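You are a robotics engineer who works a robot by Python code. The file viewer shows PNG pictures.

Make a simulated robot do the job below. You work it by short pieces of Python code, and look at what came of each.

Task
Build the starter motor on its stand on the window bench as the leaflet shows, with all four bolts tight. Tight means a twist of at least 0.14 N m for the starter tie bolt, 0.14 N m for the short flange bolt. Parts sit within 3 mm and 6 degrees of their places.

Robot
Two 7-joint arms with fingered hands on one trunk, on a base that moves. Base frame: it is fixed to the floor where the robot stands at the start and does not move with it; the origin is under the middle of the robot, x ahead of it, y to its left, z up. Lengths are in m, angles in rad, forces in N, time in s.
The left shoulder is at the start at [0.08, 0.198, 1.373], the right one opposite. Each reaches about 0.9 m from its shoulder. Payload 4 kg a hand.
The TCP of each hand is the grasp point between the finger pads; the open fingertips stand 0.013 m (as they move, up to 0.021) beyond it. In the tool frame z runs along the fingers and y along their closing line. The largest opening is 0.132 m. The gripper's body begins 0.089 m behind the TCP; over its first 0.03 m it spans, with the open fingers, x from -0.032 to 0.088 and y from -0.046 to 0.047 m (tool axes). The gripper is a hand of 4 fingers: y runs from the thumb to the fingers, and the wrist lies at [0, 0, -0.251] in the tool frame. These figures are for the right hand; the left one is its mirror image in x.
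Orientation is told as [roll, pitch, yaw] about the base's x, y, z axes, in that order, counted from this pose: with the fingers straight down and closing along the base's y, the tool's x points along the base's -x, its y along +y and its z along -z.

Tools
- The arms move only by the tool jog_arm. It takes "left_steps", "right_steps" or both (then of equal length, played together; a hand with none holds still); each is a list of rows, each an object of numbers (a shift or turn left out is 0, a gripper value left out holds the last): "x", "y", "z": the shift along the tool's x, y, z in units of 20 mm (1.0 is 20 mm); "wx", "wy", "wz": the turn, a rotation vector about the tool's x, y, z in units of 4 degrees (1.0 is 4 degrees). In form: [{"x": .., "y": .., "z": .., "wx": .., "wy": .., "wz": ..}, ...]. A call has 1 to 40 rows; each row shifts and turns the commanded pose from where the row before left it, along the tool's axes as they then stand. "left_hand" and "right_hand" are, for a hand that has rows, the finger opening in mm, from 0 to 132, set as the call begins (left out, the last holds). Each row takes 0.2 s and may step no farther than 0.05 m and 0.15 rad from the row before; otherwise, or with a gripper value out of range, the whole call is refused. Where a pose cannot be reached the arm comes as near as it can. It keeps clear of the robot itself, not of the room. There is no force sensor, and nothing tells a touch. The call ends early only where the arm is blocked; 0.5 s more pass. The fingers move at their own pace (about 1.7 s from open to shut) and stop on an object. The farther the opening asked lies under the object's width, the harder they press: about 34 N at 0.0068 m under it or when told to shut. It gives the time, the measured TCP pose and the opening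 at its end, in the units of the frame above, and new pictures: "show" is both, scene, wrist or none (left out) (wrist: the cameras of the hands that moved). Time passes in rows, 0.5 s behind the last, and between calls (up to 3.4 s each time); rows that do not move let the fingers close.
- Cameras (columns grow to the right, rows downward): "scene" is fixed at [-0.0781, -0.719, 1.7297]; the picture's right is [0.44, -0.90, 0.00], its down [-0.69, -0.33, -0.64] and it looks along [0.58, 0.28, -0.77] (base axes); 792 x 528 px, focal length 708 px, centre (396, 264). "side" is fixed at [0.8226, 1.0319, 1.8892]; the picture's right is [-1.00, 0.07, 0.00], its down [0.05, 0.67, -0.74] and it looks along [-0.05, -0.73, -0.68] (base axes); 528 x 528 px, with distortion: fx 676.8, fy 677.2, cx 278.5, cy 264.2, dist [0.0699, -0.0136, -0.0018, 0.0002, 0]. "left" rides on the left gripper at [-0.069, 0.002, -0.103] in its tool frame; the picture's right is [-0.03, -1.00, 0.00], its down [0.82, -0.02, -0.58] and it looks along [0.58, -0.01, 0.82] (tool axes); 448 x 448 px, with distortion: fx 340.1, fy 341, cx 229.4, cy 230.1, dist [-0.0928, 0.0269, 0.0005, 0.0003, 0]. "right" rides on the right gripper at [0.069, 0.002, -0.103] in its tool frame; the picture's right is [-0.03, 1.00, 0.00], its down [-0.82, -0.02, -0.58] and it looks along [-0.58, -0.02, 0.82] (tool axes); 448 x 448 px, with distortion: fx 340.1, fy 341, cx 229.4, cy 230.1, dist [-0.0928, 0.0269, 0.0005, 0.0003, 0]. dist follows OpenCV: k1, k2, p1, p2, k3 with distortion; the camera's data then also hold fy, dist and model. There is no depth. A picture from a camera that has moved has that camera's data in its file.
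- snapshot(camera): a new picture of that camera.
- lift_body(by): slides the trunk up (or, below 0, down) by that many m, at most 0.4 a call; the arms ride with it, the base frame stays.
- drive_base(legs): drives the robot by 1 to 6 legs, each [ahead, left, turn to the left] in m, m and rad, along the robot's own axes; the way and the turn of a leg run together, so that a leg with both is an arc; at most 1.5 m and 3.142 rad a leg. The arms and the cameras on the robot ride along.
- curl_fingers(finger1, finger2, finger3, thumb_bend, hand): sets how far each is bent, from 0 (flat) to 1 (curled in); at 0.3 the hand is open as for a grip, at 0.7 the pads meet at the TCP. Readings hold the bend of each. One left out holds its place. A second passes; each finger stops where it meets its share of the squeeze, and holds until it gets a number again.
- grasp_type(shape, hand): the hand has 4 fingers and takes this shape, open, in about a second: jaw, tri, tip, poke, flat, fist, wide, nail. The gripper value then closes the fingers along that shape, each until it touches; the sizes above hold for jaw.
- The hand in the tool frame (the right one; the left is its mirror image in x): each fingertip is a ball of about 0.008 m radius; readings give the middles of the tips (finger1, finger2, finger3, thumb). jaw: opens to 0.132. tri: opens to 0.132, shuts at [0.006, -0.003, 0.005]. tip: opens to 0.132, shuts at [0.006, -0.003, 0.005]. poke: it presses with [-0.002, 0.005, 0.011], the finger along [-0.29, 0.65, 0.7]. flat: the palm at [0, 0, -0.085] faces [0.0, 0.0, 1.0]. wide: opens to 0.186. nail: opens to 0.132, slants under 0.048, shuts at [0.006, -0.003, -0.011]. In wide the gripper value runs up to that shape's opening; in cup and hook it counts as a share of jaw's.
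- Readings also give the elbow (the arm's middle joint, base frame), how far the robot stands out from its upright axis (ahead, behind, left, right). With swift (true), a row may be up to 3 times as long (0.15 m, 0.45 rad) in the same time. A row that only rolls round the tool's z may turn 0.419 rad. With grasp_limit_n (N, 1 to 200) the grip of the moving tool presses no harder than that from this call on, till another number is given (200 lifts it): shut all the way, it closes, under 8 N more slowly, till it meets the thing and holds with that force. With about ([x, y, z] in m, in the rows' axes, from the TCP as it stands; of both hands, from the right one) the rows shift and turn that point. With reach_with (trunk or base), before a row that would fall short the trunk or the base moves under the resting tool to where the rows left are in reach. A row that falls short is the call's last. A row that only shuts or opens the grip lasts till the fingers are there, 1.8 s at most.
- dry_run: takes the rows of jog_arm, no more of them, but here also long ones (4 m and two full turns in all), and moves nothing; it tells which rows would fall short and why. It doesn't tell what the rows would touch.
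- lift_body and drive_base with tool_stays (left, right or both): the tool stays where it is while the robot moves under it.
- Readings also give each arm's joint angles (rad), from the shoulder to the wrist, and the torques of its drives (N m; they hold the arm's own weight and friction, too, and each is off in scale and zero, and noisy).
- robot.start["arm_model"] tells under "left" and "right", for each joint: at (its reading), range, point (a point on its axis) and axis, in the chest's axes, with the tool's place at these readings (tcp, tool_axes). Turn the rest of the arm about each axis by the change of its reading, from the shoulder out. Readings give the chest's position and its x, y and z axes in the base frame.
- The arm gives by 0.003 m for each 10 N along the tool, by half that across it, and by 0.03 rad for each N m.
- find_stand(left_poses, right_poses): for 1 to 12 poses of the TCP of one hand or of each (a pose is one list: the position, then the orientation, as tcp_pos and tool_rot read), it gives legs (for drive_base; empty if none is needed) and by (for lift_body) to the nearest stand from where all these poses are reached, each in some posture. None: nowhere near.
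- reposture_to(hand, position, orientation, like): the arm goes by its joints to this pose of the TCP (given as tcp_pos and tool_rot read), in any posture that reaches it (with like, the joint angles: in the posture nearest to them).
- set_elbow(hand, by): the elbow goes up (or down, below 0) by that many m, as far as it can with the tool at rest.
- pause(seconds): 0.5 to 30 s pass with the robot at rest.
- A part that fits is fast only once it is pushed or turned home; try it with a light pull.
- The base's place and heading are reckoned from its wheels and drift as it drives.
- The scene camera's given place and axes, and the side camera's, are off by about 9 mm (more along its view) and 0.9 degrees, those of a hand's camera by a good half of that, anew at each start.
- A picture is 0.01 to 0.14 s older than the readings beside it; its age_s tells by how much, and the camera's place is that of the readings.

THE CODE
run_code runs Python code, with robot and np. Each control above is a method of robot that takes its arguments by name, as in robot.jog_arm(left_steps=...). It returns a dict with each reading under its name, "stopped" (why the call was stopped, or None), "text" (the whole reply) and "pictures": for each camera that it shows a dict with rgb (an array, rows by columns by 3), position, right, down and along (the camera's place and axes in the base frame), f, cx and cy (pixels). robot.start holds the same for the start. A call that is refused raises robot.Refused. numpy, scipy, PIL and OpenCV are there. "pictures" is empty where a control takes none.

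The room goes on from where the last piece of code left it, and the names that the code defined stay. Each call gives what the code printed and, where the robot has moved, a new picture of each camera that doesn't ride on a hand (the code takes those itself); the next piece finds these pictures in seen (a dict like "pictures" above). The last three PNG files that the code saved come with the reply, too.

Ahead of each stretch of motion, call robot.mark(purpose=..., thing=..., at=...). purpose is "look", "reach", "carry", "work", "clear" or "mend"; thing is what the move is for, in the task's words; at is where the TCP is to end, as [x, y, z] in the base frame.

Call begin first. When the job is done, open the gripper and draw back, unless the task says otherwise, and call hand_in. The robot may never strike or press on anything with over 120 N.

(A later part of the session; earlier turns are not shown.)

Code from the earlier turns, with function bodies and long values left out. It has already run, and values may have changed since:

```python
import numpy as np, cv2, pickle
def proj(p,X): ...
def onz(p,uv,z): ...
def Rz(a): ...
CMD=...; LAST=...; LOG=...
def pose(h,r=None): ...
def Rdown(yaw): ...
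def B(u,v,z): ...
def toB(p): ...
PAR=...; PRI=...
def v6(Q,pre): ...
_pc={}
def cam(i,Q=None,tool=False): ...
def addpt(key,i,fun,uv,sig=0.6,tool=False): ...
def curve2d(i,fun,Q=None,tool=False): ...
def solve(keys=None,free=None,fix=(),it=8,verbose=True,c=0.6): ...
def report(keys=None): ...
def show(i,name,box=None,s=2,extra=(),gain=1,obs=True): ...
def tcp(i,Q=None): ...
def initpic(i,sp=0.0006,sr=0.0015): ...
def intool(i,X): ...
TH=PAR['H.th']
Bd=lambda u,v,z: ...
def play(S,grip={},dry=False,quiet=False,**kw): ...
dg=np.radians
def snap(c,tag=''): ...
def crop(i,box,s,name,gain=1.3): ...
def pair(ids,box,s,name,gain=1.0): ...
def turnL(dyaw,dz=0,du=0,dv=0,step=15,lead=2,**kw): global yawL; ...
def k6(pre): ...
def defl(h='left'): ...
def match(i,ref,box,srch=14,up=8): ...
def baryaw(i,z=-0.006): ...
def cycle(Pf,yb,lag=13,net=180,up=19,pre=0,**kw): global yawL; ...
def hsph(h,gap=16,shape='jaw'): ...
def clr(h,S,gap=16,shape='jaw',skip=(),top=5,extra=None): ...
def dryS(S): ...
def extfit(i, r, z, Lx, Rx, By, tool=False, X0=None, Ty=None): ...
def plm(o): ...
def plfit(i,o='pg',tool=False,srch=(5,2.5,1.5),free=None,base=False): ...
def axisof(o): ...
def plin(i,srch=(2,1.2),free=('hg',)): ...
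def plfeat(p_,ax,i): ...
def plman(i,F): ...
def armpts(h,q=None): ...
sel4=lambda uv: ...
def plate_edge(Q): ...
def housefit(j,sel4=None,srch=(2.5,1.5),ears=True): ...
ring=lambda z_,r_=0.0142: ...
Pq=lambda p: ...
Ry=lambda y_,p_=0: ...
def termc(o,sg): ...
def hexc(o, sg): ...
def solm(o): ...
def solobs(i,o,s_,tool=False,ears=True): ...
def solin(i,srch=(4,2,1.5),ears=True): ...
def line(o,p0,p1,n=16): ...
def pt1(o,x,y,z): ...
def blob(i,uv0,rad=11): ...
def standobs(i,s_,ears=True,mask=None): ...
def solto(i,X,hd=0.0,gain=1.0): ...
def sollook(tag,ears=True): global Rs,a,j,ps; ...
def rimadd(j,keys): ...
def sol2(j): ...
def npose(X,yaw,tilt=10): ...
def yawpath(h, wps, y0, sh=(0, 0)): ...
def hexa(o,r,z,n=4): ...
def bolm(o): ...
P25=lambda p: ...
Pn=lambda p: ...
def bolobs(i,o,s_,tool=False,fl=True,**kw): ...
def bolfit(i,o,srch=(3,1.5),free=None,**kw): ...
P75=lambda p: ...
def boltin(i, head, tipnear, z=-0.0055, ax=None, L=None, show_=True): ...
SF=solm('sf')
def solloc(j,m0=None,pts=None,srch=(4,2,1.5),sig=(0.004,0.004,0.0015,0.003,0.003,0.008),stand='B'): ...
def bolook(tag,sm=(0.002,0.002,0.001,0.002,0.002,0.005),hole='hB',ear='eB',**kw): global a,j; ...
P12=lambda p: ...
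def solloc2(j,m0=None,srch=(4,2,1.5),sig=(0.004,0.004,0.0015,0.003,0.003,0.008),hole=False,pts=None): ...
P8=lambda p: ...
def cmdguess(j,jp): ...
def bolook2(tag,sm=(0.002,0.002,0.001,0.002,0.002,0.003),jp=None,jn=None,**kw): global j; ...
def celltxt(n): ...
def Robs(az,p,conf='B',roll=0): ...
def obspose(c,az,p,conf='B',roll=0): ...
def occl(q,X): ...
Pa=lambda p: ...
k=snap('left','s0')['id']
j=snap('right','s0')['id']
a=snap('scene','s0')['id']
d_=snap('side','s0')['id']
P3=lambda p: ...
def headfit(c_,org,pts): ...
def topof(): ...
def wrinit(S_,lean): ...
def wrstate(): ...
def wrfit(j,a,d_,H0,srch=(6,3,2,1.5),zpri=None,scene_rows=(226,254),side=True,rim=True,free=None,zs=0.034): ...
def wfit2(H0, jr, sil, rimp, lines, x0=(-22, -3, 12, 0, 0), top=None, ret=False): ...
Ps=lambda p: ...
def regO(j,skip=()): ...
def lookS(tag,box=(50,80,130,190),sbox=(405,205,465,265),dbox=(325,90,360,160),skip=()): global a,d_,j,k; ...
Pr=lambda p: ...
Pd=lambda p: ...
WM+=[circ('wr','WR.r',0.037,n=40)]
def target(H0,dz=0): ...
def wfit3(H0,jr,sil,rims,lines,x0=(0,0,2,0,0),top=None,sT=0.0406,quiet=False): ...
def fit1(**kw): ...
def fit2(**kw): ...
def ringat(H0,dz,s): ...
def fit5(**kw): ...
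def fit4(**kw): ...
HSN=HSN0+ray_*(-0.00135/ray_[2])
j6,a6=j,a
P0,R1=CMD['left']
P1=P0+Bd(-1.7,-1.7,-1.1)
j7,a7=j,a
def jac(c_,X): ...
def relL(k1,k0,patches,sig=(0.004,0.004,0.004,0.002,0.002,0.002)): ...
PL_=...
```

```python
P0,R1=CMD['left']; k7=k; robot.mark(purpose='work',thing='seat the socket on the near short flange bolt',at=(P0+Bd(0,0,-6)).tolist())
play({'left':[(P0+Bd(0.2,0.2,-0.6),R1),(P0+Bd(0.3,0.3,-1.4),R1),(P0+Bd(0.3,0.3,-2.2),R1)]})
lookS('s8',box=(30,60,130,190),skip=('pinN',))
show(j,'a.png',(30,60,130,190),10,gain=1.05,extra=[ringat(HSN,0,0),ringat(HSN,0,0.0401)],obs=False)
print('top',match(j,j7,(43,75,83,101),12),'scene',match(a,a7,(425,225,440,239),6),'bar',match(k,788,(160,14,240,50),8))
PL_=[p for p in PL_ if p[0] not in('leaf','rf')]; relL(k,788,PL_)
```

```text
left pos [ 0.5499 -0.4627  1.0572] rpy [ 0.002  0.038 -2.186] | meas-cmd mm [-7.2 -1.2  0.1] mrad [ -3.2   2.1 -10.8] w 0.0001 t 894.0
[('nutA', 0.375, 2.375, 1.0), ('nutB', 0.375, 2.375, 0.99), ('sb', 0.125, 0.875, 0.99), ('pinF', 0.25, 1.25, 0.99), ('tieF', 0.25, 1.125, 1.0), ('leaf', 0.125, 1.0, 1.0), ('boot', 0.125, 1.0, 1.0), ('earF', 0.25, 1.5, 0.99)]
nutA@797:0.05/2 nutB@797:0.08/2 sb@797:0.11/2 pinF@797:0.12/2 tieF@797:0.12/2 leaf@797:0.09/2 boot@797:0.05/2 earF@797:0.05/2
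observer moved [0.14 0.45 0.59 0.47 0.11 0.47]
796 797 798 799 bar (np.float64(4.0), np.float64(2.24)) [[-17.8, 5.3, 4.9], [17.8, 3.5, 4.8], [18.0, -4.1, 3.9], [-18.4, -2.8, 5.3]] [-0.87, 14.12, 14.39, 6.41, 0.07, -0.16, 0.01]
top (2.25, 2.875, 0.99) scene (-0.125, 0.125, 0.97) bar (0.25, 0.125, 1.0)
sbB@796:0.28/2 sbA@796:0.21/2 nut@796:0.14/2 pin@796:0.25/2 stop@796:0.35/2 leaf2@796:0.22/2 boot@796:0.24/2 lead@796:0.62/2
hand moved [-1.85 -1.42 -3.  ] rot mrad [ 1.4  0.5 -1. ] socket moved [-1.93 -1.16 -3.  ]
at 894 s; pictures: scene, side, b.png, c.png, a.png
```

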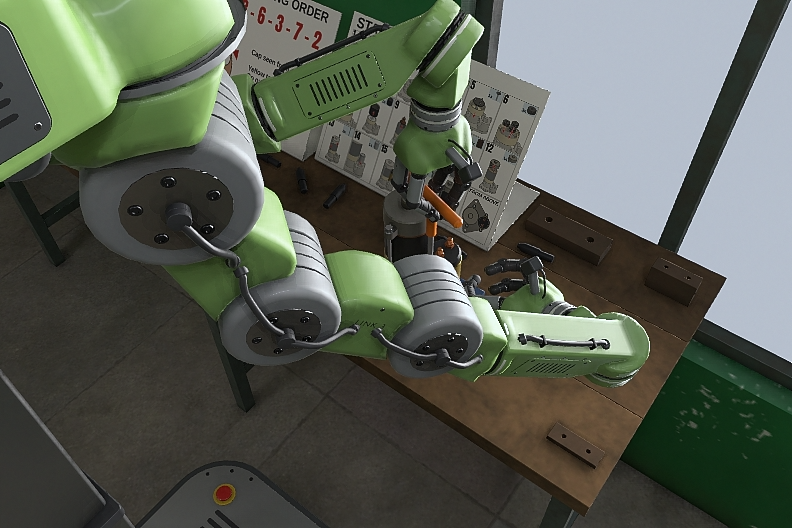

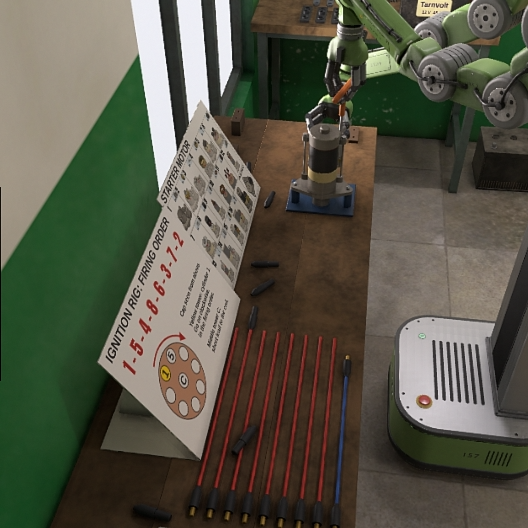

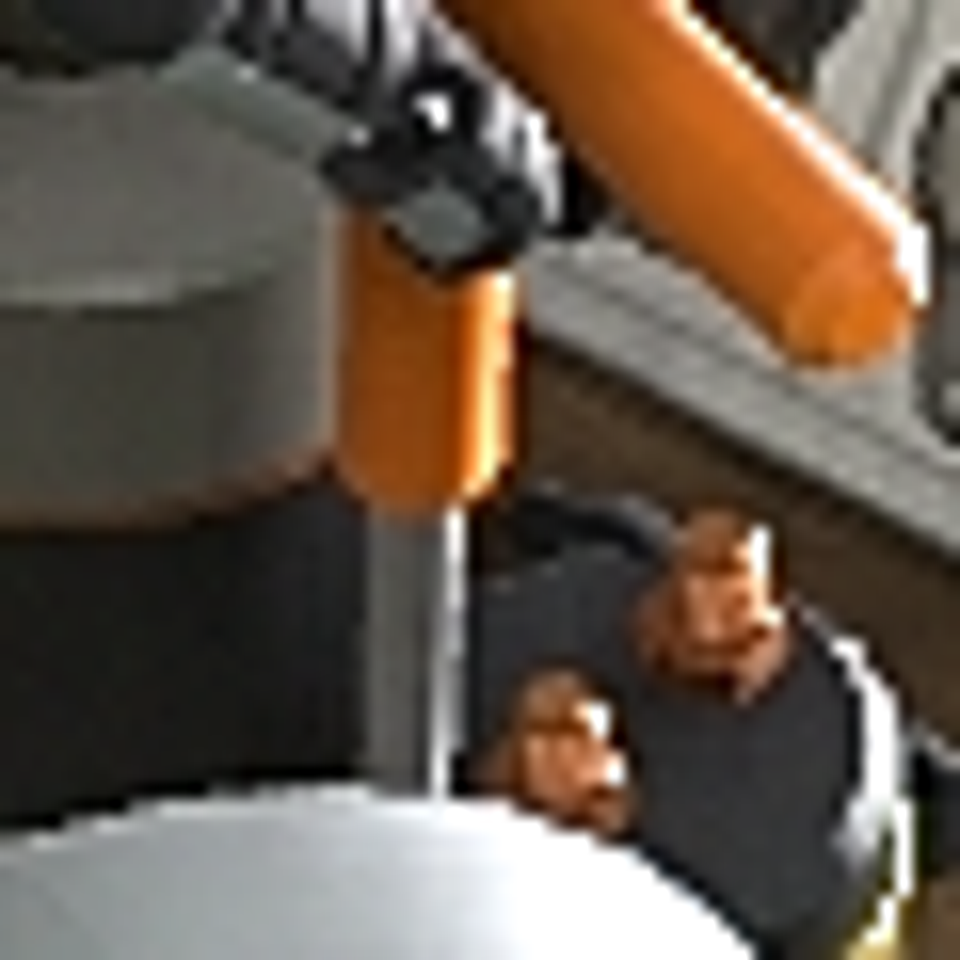

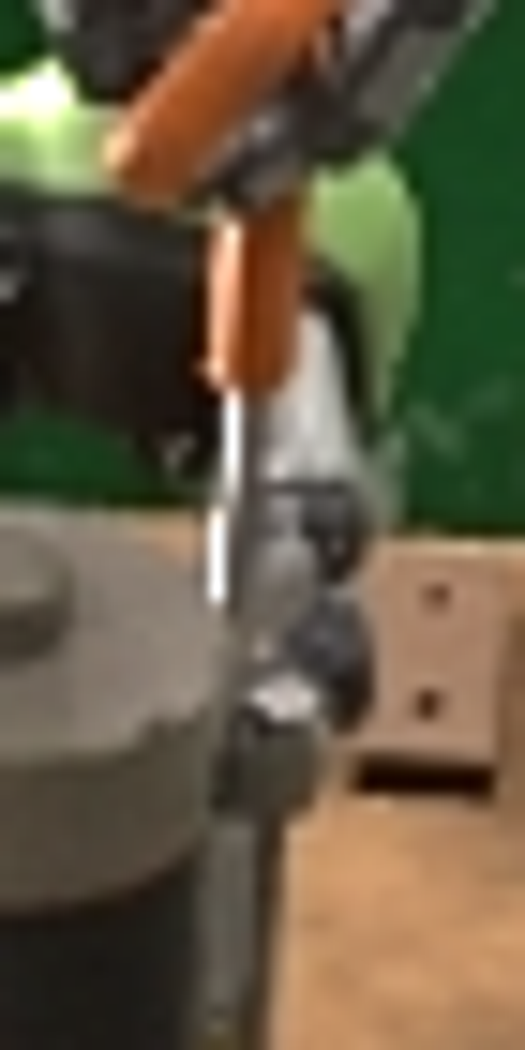

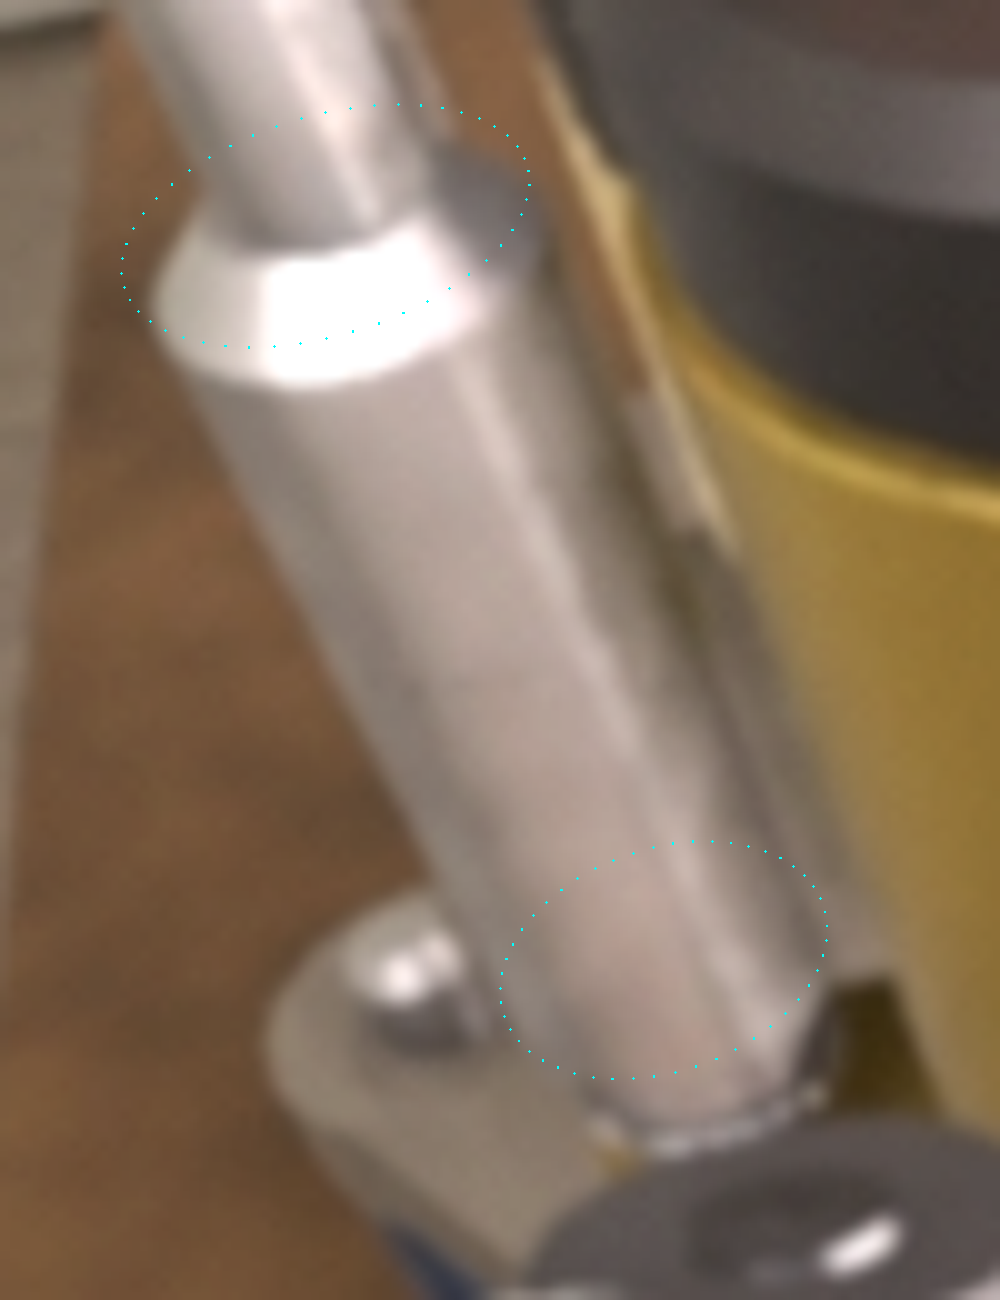

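```python
P0,R1=CMD['left']; j8,a8=j,a
play({'left':[(P0+Bd(0,0,z_),R1) for z_ in (-0.8,-1.7,-2.5)]})
lookS('s9',box=(30,60,130,190),skip=('pinN',))
show(j,'a.png',(30,60,130,190),10,gain=1.05,extra=[ringat(HSN,-4,0),ringat(HSN,-4,0.0401)],obs=False)
print('top',match(j,j8,(45,78,85,104),12),'scene',match(a,a8,(425,225,440,239),6),'bar',match(k,788,(160,14,240,50),8))
```

```text
left pos [ 0.5481 -0.4634  1.0546] rpy [ 0.002  0.038 -2.186] | meas-cmd mm [-9.  -1.9 -0. ] mrad [ -3.2   2.1 -10.8] w 0.0001 t 894.9
[('nutA', 0.375, 2.25, 1.0), ('nutB', 0.375, 2.25, 0.99), ('sb', 0.125, 0.875, 0.99), ('pinF', 0.25, 1.125, 1.0), ('tieF', 0.25, 1.125, 1.0), ('leaf', 0.125, 0.875, 1.0), ('boot', 0.125, 1.0, 1.0), ('earF', 0.125, 1.5, 0.99)]
nutA@801:0.04/2 nutB@801:0.05/2 sb@801:0.07/2 pinF@801:0.09/2 tieF@801:0.08/2 leaf@801:0.05/2 boot@801:0.05/2 earF@801:0.12/2
observer moved [0.15 0.48 0.54 0.21 0.08 0.36]
800 801 802 803 bar (np.float64(4.1), np.float64(2.27)) [[-17.8, 5.3, 4.9], [17.8, 3.5, 4.8], [18.0, -4.1, 3.9], [-18.4, -2.8, 5.3]] [-0.92, 13.88, 14.49, 6.35, 0.04, -0.15, 0.0]
top (2.625, 6.875, 0.98) scene (-0.375, 1.875, 0.92) bar (0.125, 0.125, 1.0)
at 895 s; pictures: scene, side, b.png, c.png, a.png
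```

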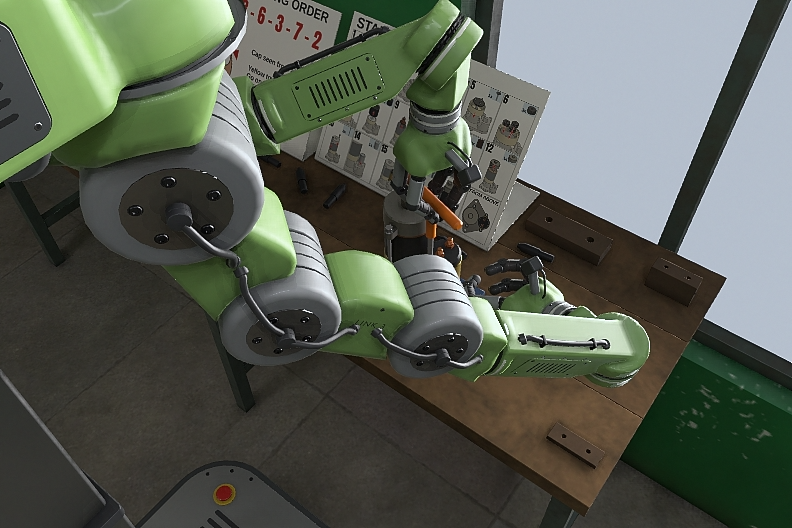

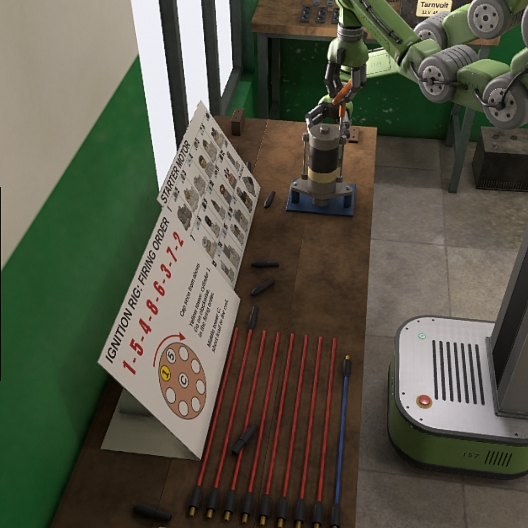

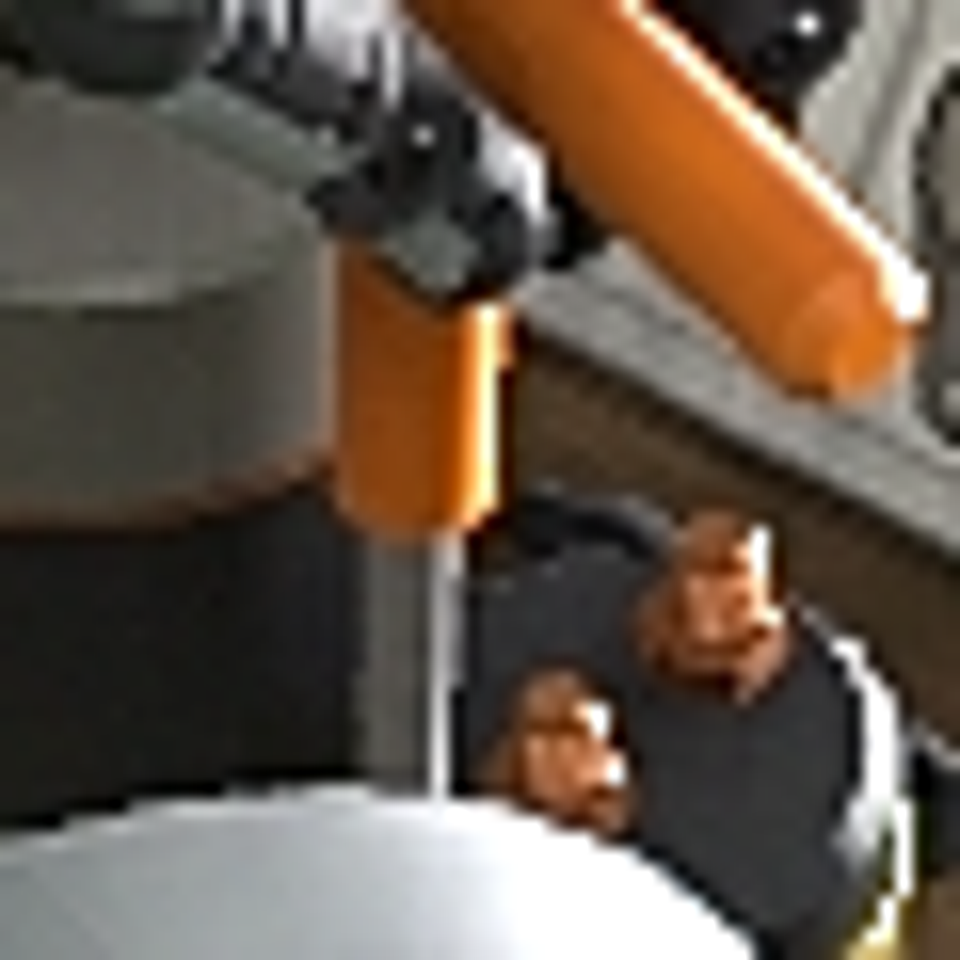

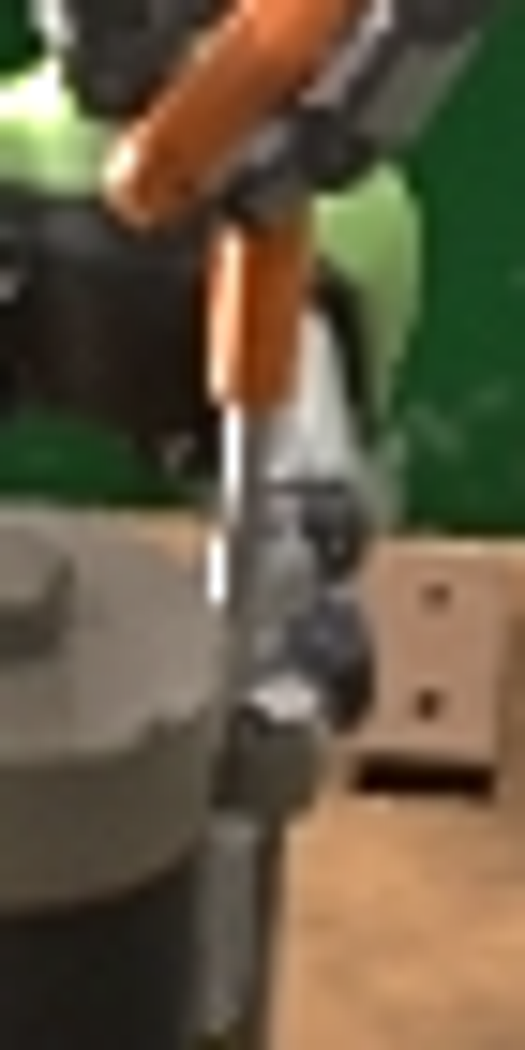

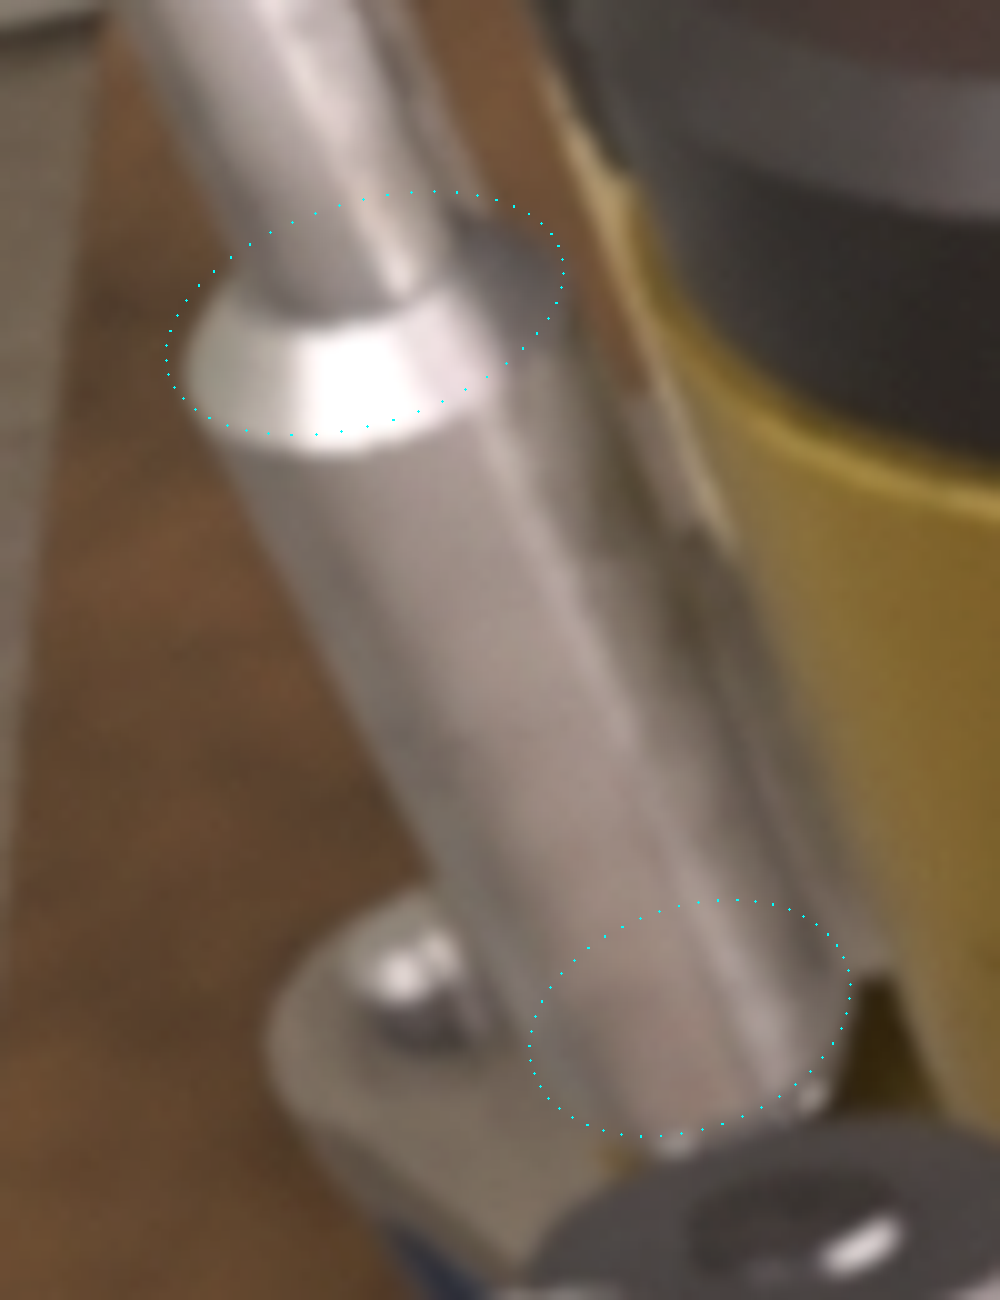

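```python
for n in (435,436,437,438,439,440,453,454,455,456,457): print(celltxt(n)[:1000].rstrip())
print(toB(CMD['left'][0]),toB(pose('left')[0]),LAST["left joints allow a turn about the tool's z of"],LAST['left_joint angles'])
```

```text
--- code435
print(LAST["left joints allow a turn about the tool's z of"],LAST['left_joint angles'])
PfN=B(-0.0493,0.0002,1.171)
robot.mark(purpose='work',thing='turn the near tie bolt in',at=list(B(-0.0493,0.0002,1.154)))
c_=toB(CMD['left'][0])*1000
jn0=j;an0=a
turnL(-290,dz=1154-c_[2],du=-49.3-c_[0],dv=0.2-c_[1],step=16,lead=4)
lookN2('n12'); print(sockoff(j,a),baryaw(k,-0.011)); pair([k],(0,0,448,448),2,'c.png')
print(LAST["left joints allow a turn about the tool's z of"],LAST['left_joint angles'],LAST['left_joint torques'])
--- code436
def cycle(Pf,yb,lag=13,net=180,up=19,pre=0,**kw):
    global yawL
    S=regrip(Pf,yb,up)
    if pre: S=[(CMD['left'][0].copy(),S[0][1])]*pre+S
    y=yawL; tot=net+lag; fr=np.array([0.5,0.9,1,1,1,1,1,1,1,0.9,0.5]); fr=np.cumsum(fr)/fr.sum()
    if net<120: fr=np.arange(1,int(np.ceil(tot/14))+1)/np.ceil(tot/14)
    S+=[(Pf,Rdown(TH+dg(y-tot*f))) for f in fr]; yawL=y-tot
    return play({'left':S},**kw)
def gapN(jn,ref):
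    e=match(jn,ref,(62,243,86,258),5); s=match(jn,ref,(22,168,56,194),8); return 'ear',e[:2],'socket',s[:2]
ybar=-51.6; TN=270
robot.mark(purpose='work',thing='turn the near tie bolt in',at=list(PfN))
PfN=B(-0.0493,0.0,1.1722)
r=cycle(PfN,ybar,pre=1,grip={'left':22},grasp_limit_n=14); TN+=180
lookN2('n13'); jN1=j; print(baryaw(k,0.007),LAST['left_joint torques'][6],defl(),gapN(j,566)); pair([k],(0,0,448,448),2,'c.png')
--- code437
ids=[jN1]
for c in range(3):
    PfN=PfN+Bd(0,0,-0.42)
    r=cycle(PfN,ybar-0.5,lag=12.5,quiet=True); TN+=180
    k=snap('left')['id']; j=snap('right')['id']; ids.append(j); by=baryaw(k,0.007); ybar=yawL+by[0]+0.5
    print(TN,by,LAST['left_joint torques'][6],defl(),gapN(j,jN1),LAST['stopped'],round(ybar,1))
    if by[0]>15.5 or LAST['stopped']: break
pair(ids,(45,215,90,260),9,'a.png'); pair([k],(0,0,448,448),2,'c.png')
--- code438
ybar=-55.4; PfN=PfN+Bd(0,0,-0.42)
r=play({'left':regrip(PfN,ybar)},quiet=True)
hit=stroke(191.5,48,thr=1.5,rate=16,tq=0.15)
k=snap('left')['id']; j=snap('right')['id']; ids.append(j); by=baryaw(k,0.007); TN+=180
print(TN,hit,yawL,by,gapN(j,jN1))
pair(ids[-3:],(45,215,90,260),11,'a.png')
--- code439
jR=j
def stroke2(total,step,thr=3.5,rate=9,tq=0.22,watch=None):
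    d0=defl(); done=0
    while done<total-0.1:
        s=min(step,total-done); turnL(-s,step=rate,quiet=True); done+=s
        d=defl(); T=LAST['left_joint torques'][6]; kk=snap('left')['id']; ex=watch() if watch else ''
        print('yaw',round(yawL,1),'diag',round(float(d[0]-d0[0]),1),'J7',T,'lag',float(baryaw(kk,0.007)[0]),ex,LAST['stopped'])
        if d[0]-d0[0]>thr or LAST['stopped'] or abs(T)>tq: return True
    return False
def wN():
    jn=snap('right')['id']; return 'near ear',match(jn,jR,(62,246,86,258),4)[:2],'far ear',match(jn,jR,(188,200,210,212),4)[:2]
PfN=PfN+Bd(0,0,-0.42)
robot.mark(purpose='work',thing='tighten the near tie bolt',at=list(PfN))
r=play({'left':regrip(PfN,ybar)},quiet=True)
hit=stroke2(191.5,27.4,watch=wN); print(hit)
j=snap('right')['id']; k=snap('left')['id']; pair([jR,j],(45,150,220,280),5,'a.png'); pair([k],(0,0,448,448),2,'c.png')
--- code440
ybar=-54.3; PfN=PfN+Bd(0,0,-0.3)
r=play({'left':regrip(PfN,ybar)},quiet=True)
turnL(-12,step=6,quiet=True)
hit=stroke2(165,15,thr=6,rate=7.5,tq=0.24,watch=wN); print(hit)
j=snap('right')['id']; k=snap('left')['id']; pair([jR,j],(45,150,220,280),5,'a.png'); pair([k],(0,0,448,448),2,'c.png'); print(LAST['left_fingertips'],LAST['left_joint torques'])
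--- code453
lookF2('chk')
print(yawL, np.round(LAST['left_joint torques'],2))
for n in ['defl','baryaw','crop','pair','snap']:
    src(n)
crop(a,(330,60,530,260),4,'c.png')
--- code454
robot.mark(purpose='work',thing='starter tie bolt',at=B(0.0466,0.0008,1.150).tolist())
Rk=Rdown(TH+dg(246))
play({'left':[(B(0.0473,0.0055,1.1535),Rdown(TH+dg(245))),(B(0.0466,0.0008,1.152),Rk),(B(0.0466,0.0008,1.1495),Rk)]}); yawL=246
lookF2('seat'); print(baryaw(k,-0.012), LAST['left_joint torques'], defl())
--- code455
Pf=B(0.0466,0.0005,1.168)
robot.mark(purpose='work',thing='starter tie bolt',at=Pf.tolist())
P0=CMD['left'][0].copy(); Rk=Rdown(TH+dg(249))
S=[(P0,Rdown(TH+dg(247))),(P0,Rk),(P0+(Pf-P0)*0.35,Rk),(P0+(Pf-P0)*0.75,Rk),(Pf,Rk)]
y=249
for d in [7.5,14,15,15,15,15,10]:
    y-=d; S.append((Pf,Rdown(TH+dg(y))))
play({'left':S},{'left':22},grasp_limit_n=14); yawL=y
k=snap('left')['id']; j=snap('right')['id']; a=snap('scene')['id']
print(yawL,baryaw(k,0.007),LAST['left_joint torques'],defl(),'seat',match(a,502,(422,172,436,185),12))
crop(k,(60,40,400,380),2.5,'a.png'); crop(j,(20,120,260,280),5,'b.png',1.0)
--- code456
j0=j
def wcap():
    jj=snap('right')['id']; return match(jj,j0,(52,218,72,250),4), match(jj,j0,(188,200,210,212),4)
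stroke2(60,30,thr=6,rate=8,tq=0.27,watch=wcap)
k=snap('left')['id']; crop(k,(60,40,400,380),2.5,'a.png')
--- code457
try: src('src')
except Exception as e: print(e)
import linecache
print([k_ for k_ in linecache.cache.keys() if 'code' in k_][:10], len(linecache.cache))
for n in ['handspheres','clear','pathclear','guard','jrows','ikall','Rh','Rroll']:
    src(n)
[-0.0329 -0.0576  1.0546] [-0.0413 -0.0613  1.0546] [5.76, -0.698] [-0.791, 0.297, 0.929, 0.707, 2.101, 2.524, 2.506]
at 895 s; pictures: none, as the robot has not moved
```

```python
def locL(k):
    _pc.pop(k,None); initpic(k)
    for n_,s_ in zip(k6('p%d'%k),(0.005,0.005,0.0015,0.002,0.002,0.008)): PAR[n_]=0; PRI[n_]=(0,s_)
    keys=[]
    for nm in 'AB':
        f=pt1('H','H.s%su'%nm,'H.s%sv'%nm,'H.sz'); u0=curve2d(k,f)[0]; u1=blob(k,blob(k,u0)); print(nm,np.round(u0,1),np.round(u1,1)); addpt('sb'+nm,k,f,[u1],sig=0.3); keys.append(('sb'+nm,k))
    solve(keys,free=['p%d'%k],verbose=False); report(keys); print('hand at',toB(tcp(k)[0]),'true-cmd',np.round(Rz(-TH)@(tcp(k)[0]-LOG[k]['cmd'][0])*1000,1),np.round(v6(PAR,'p%d'%k)*1000,1))
locL(k); show(k,'a.png',(80,0,340,200),5,extra=[SF['top'],SF['tA'],SF['tB']],gain=1.1)
print('wrench axis in tool at bar height',np.round(intool(k,HSN+[0,0,0.185])*1000,1))
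```

```text
A [128.2  84.9] [132.8  89.3]
B [249.4  29.3] [249.4  30.7]
sbA@800:0.91/2 sbB@800:0.50/2
hand at [-0.0385 -0.0634  1.0571] true-cmd [-5.6 -5.8  2.5] [ -0.1  -2.7   2.7  -0.3  -0.3 -29. ]
wrench axis in tool at bar height [-2.1  2.3 -8.3]
at 895 s; pictures: a.png
```

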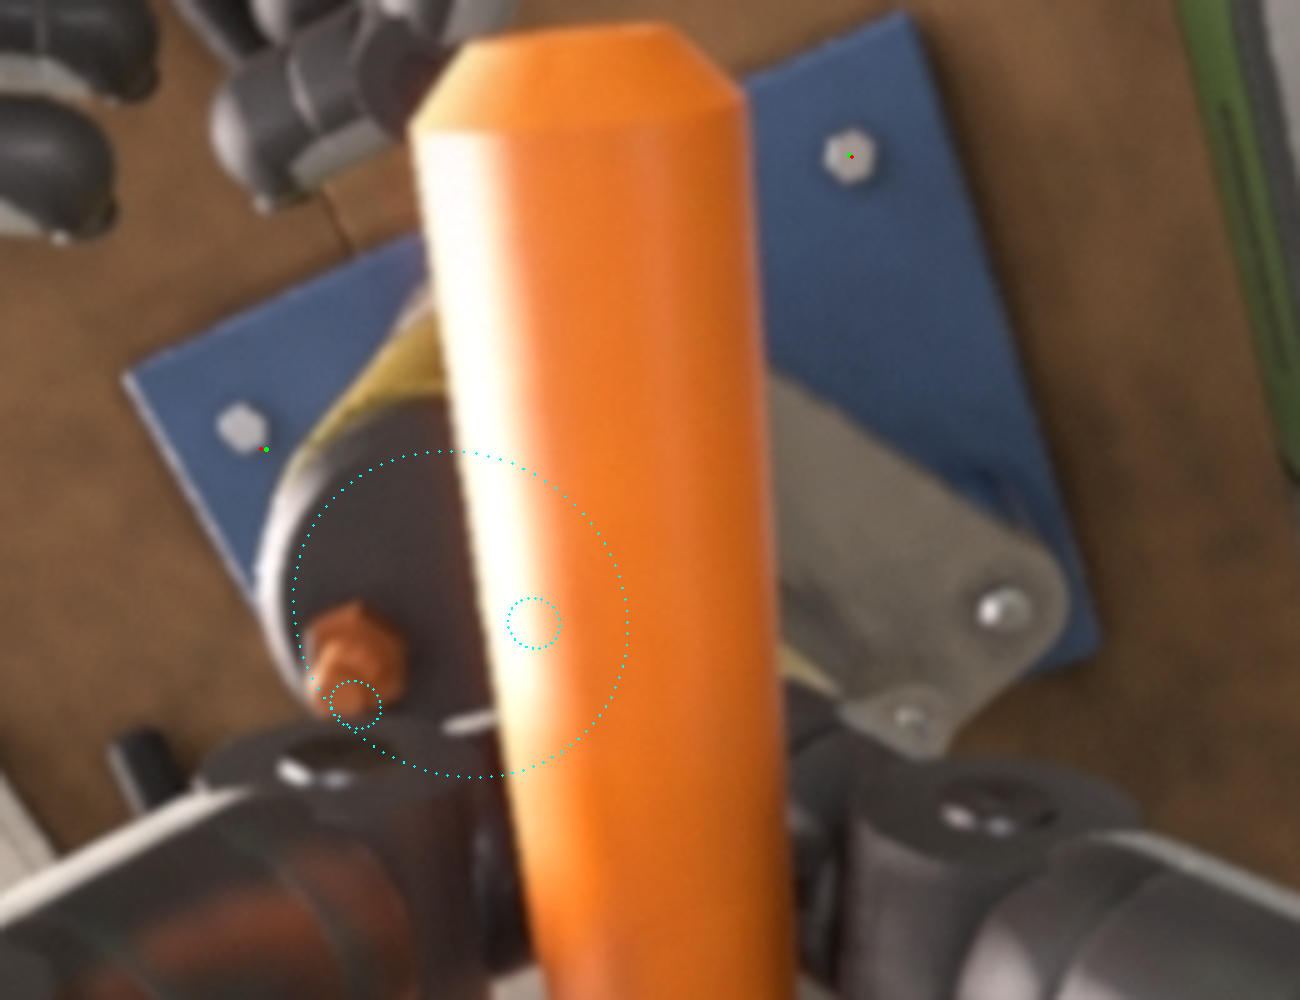

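```python
PfS=B(-0.0305,-0.0633,1.068); j9=j
robot.mark(purpose='work',thing='turn the near short flange bolt in',at=PfS.tolist())
P0,R1=CMD['left']; Pm=B(-0.0315,-0.0610,1.0515); Rk=Rdown(TH+dg(249))
play({'left':[(P0+Bd(0.2,-0.3,-1.2),R1),(P0+Bd(0.5,-1.0,-2.4),R1),(Pm,Rdown(TH+dg(248)))]},quiet=True)
j=snap('right','near seated')['id']; k=snap('left')['id']; jS=j; print('top',match(j,j9,(48,85,88,111),10),baryaw(k,-0.011))
P0=CMD['left'][0].copy(); Rk=Rdown(TH+dg(251))
S=[(P0,Rdown(TH+dg(249.5))),(P0,Rk),(P0+(PfS-P0)*0.35,Rk),(P0+(PfS-P0)*0.75,Rk),(PfS,Rk)]
y=251
for d in [7.5,14,15,15,15,15,10]:
    y-=d; S.append((PfS,Rdown(TH+dg(y))))
play({'left':S},{'left':22},grasp_limit_n=14); yawL=y
k=snap('left')['id']; j=snap('right')['id']
print(yawL,baryaw(k,0.007),LAST['left_joint torques'],defl(),'top',match(j,jS,(49,87,89,113),10),'obs',match(j,jS,(165,12,207,38),5))
crop(k,(60,0,400,380),2.5,'a.png'); pair([jS,j],(30,60,130,190),7,'b.png',1.0)
```

```text
top (2.25, 5.0, 0.99) (np.float64(3.7), np.float64(2.17))
left pos [ 0.5504 -0.47    1.0695] rpy [0.002 0.    2.571] | meas-cmd mm [-7.8 -2.4  1.5] mrad [-1.7  1.1 -9.8] w 0.0218 t 898.8
159.5 (np.float64(13.2), np.float64(1.61)) [-0.74, 13.14, 13.9, 5.42, 0.12, -0.12, 0.02] (np.float64(37.5), np.float64(37.2)) top (0.75, 0.0, 1.0) obs (0.5, 0.0, 1.0)
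at 899 s; pictures: scene, side, a.png, b.png
```

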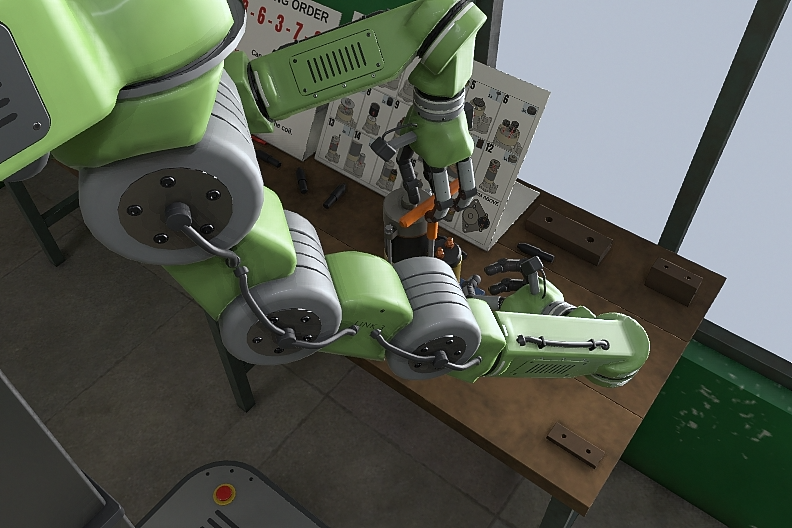

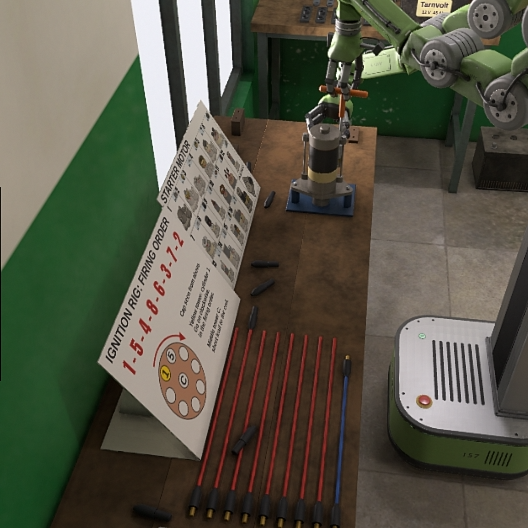

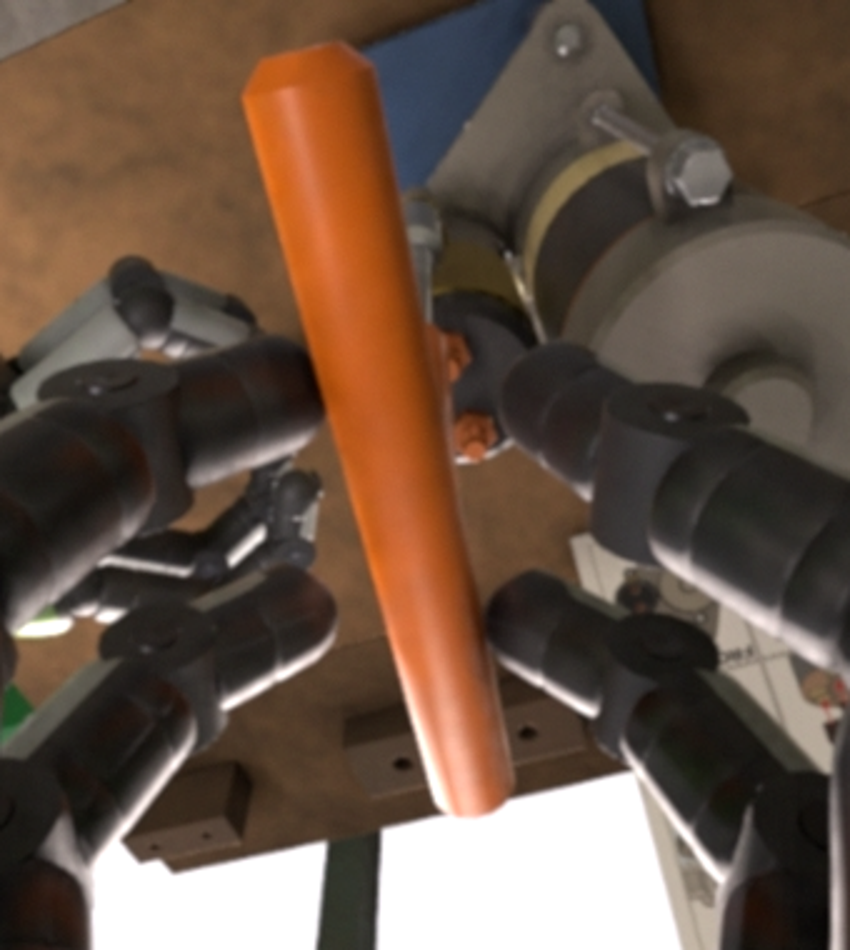

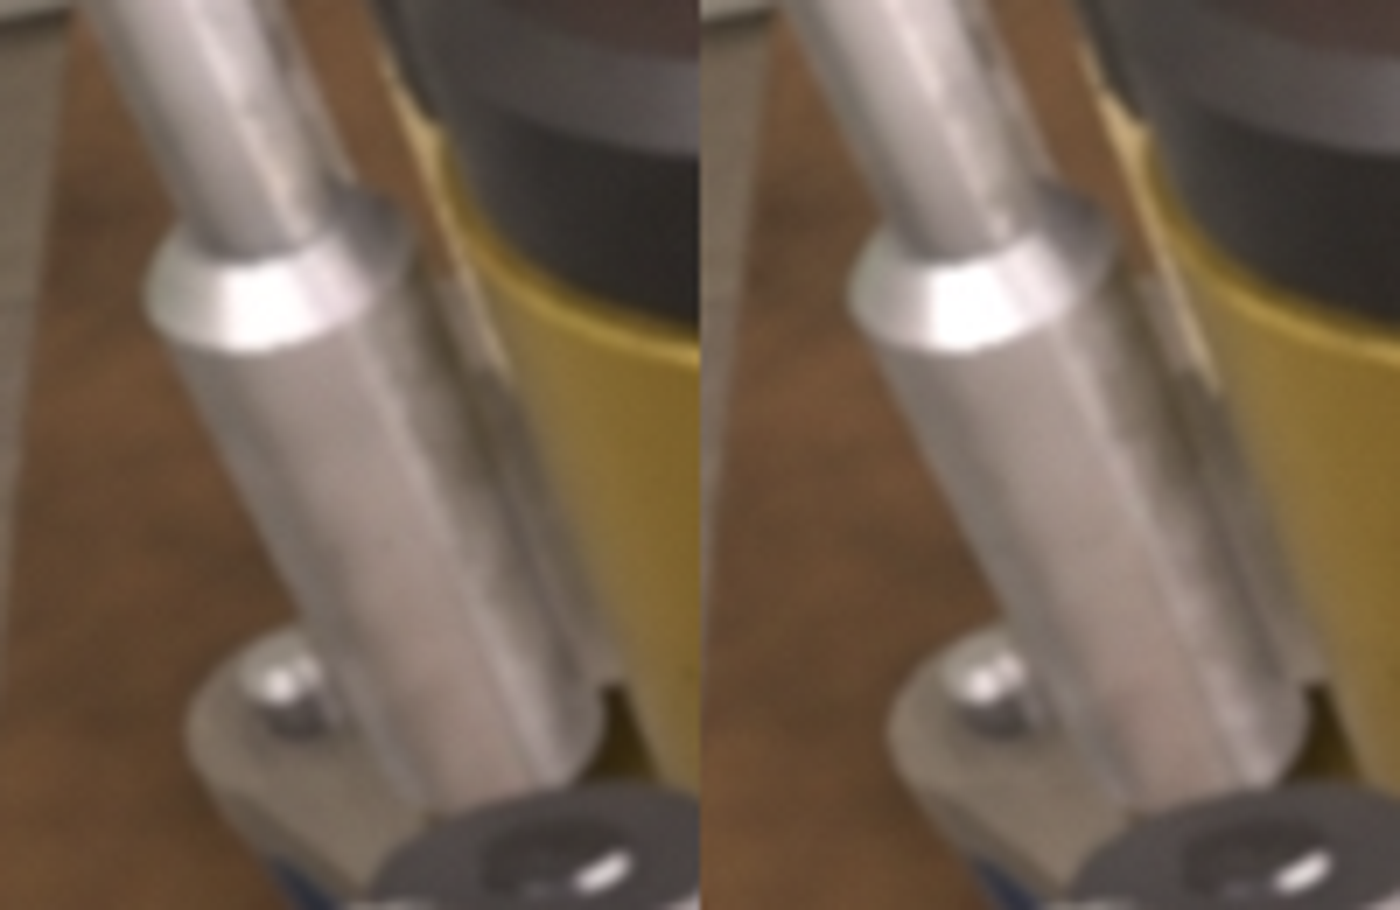

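```python
def wS(box=(49,87,89,113)):
    global k,j
    k=snap('left')['id']; j=snap('right')['id']; m=match(j,jS,box,12); o=match(j,jS,(165,12,207,38),5); by=baryaw(k,0.007)
    print('yaw',round(yawL,1),'lag',float(by[0]),float(by[1]),'J7',LAST['left_joint torques'][6],'defl',tuple(map(float,defl())),'socket px',(m[0]-o[0],m[1]-o[1]),m[2],LAST['stopped']); return by
turnL(-(yawL+64),step=16,quiet=True); by=wS(); TNs=251-(yawL+by[0])
ybar=yawL+by[0]; PfS=PfS+Bd(0,0,-0.8)
r=cycle(PfS,ybar,lag=12.5,quiet=True); by=wS(); TNs+=ybar+180-(yawL+by[0]); print(TNs)
pair([jS,j],(30,60,130,190),7,'b.png',1.0); crop(k,(60,0,400,380),2.5,'a.png')
```

```text
yaw -64.0 lag 12.0 0.34 J7 0.0 defl (37.5, 37.2) socket px (0.75, 1.125) 0.99 None
yaw -64.5 lag -5.5 -18.09 J7 -0.07 defl (37.5, 37.2) socket px (0.75, 12.125) 0.63 None
501.0
at 908 s; pictures: scene, side, b.png, a.png
```

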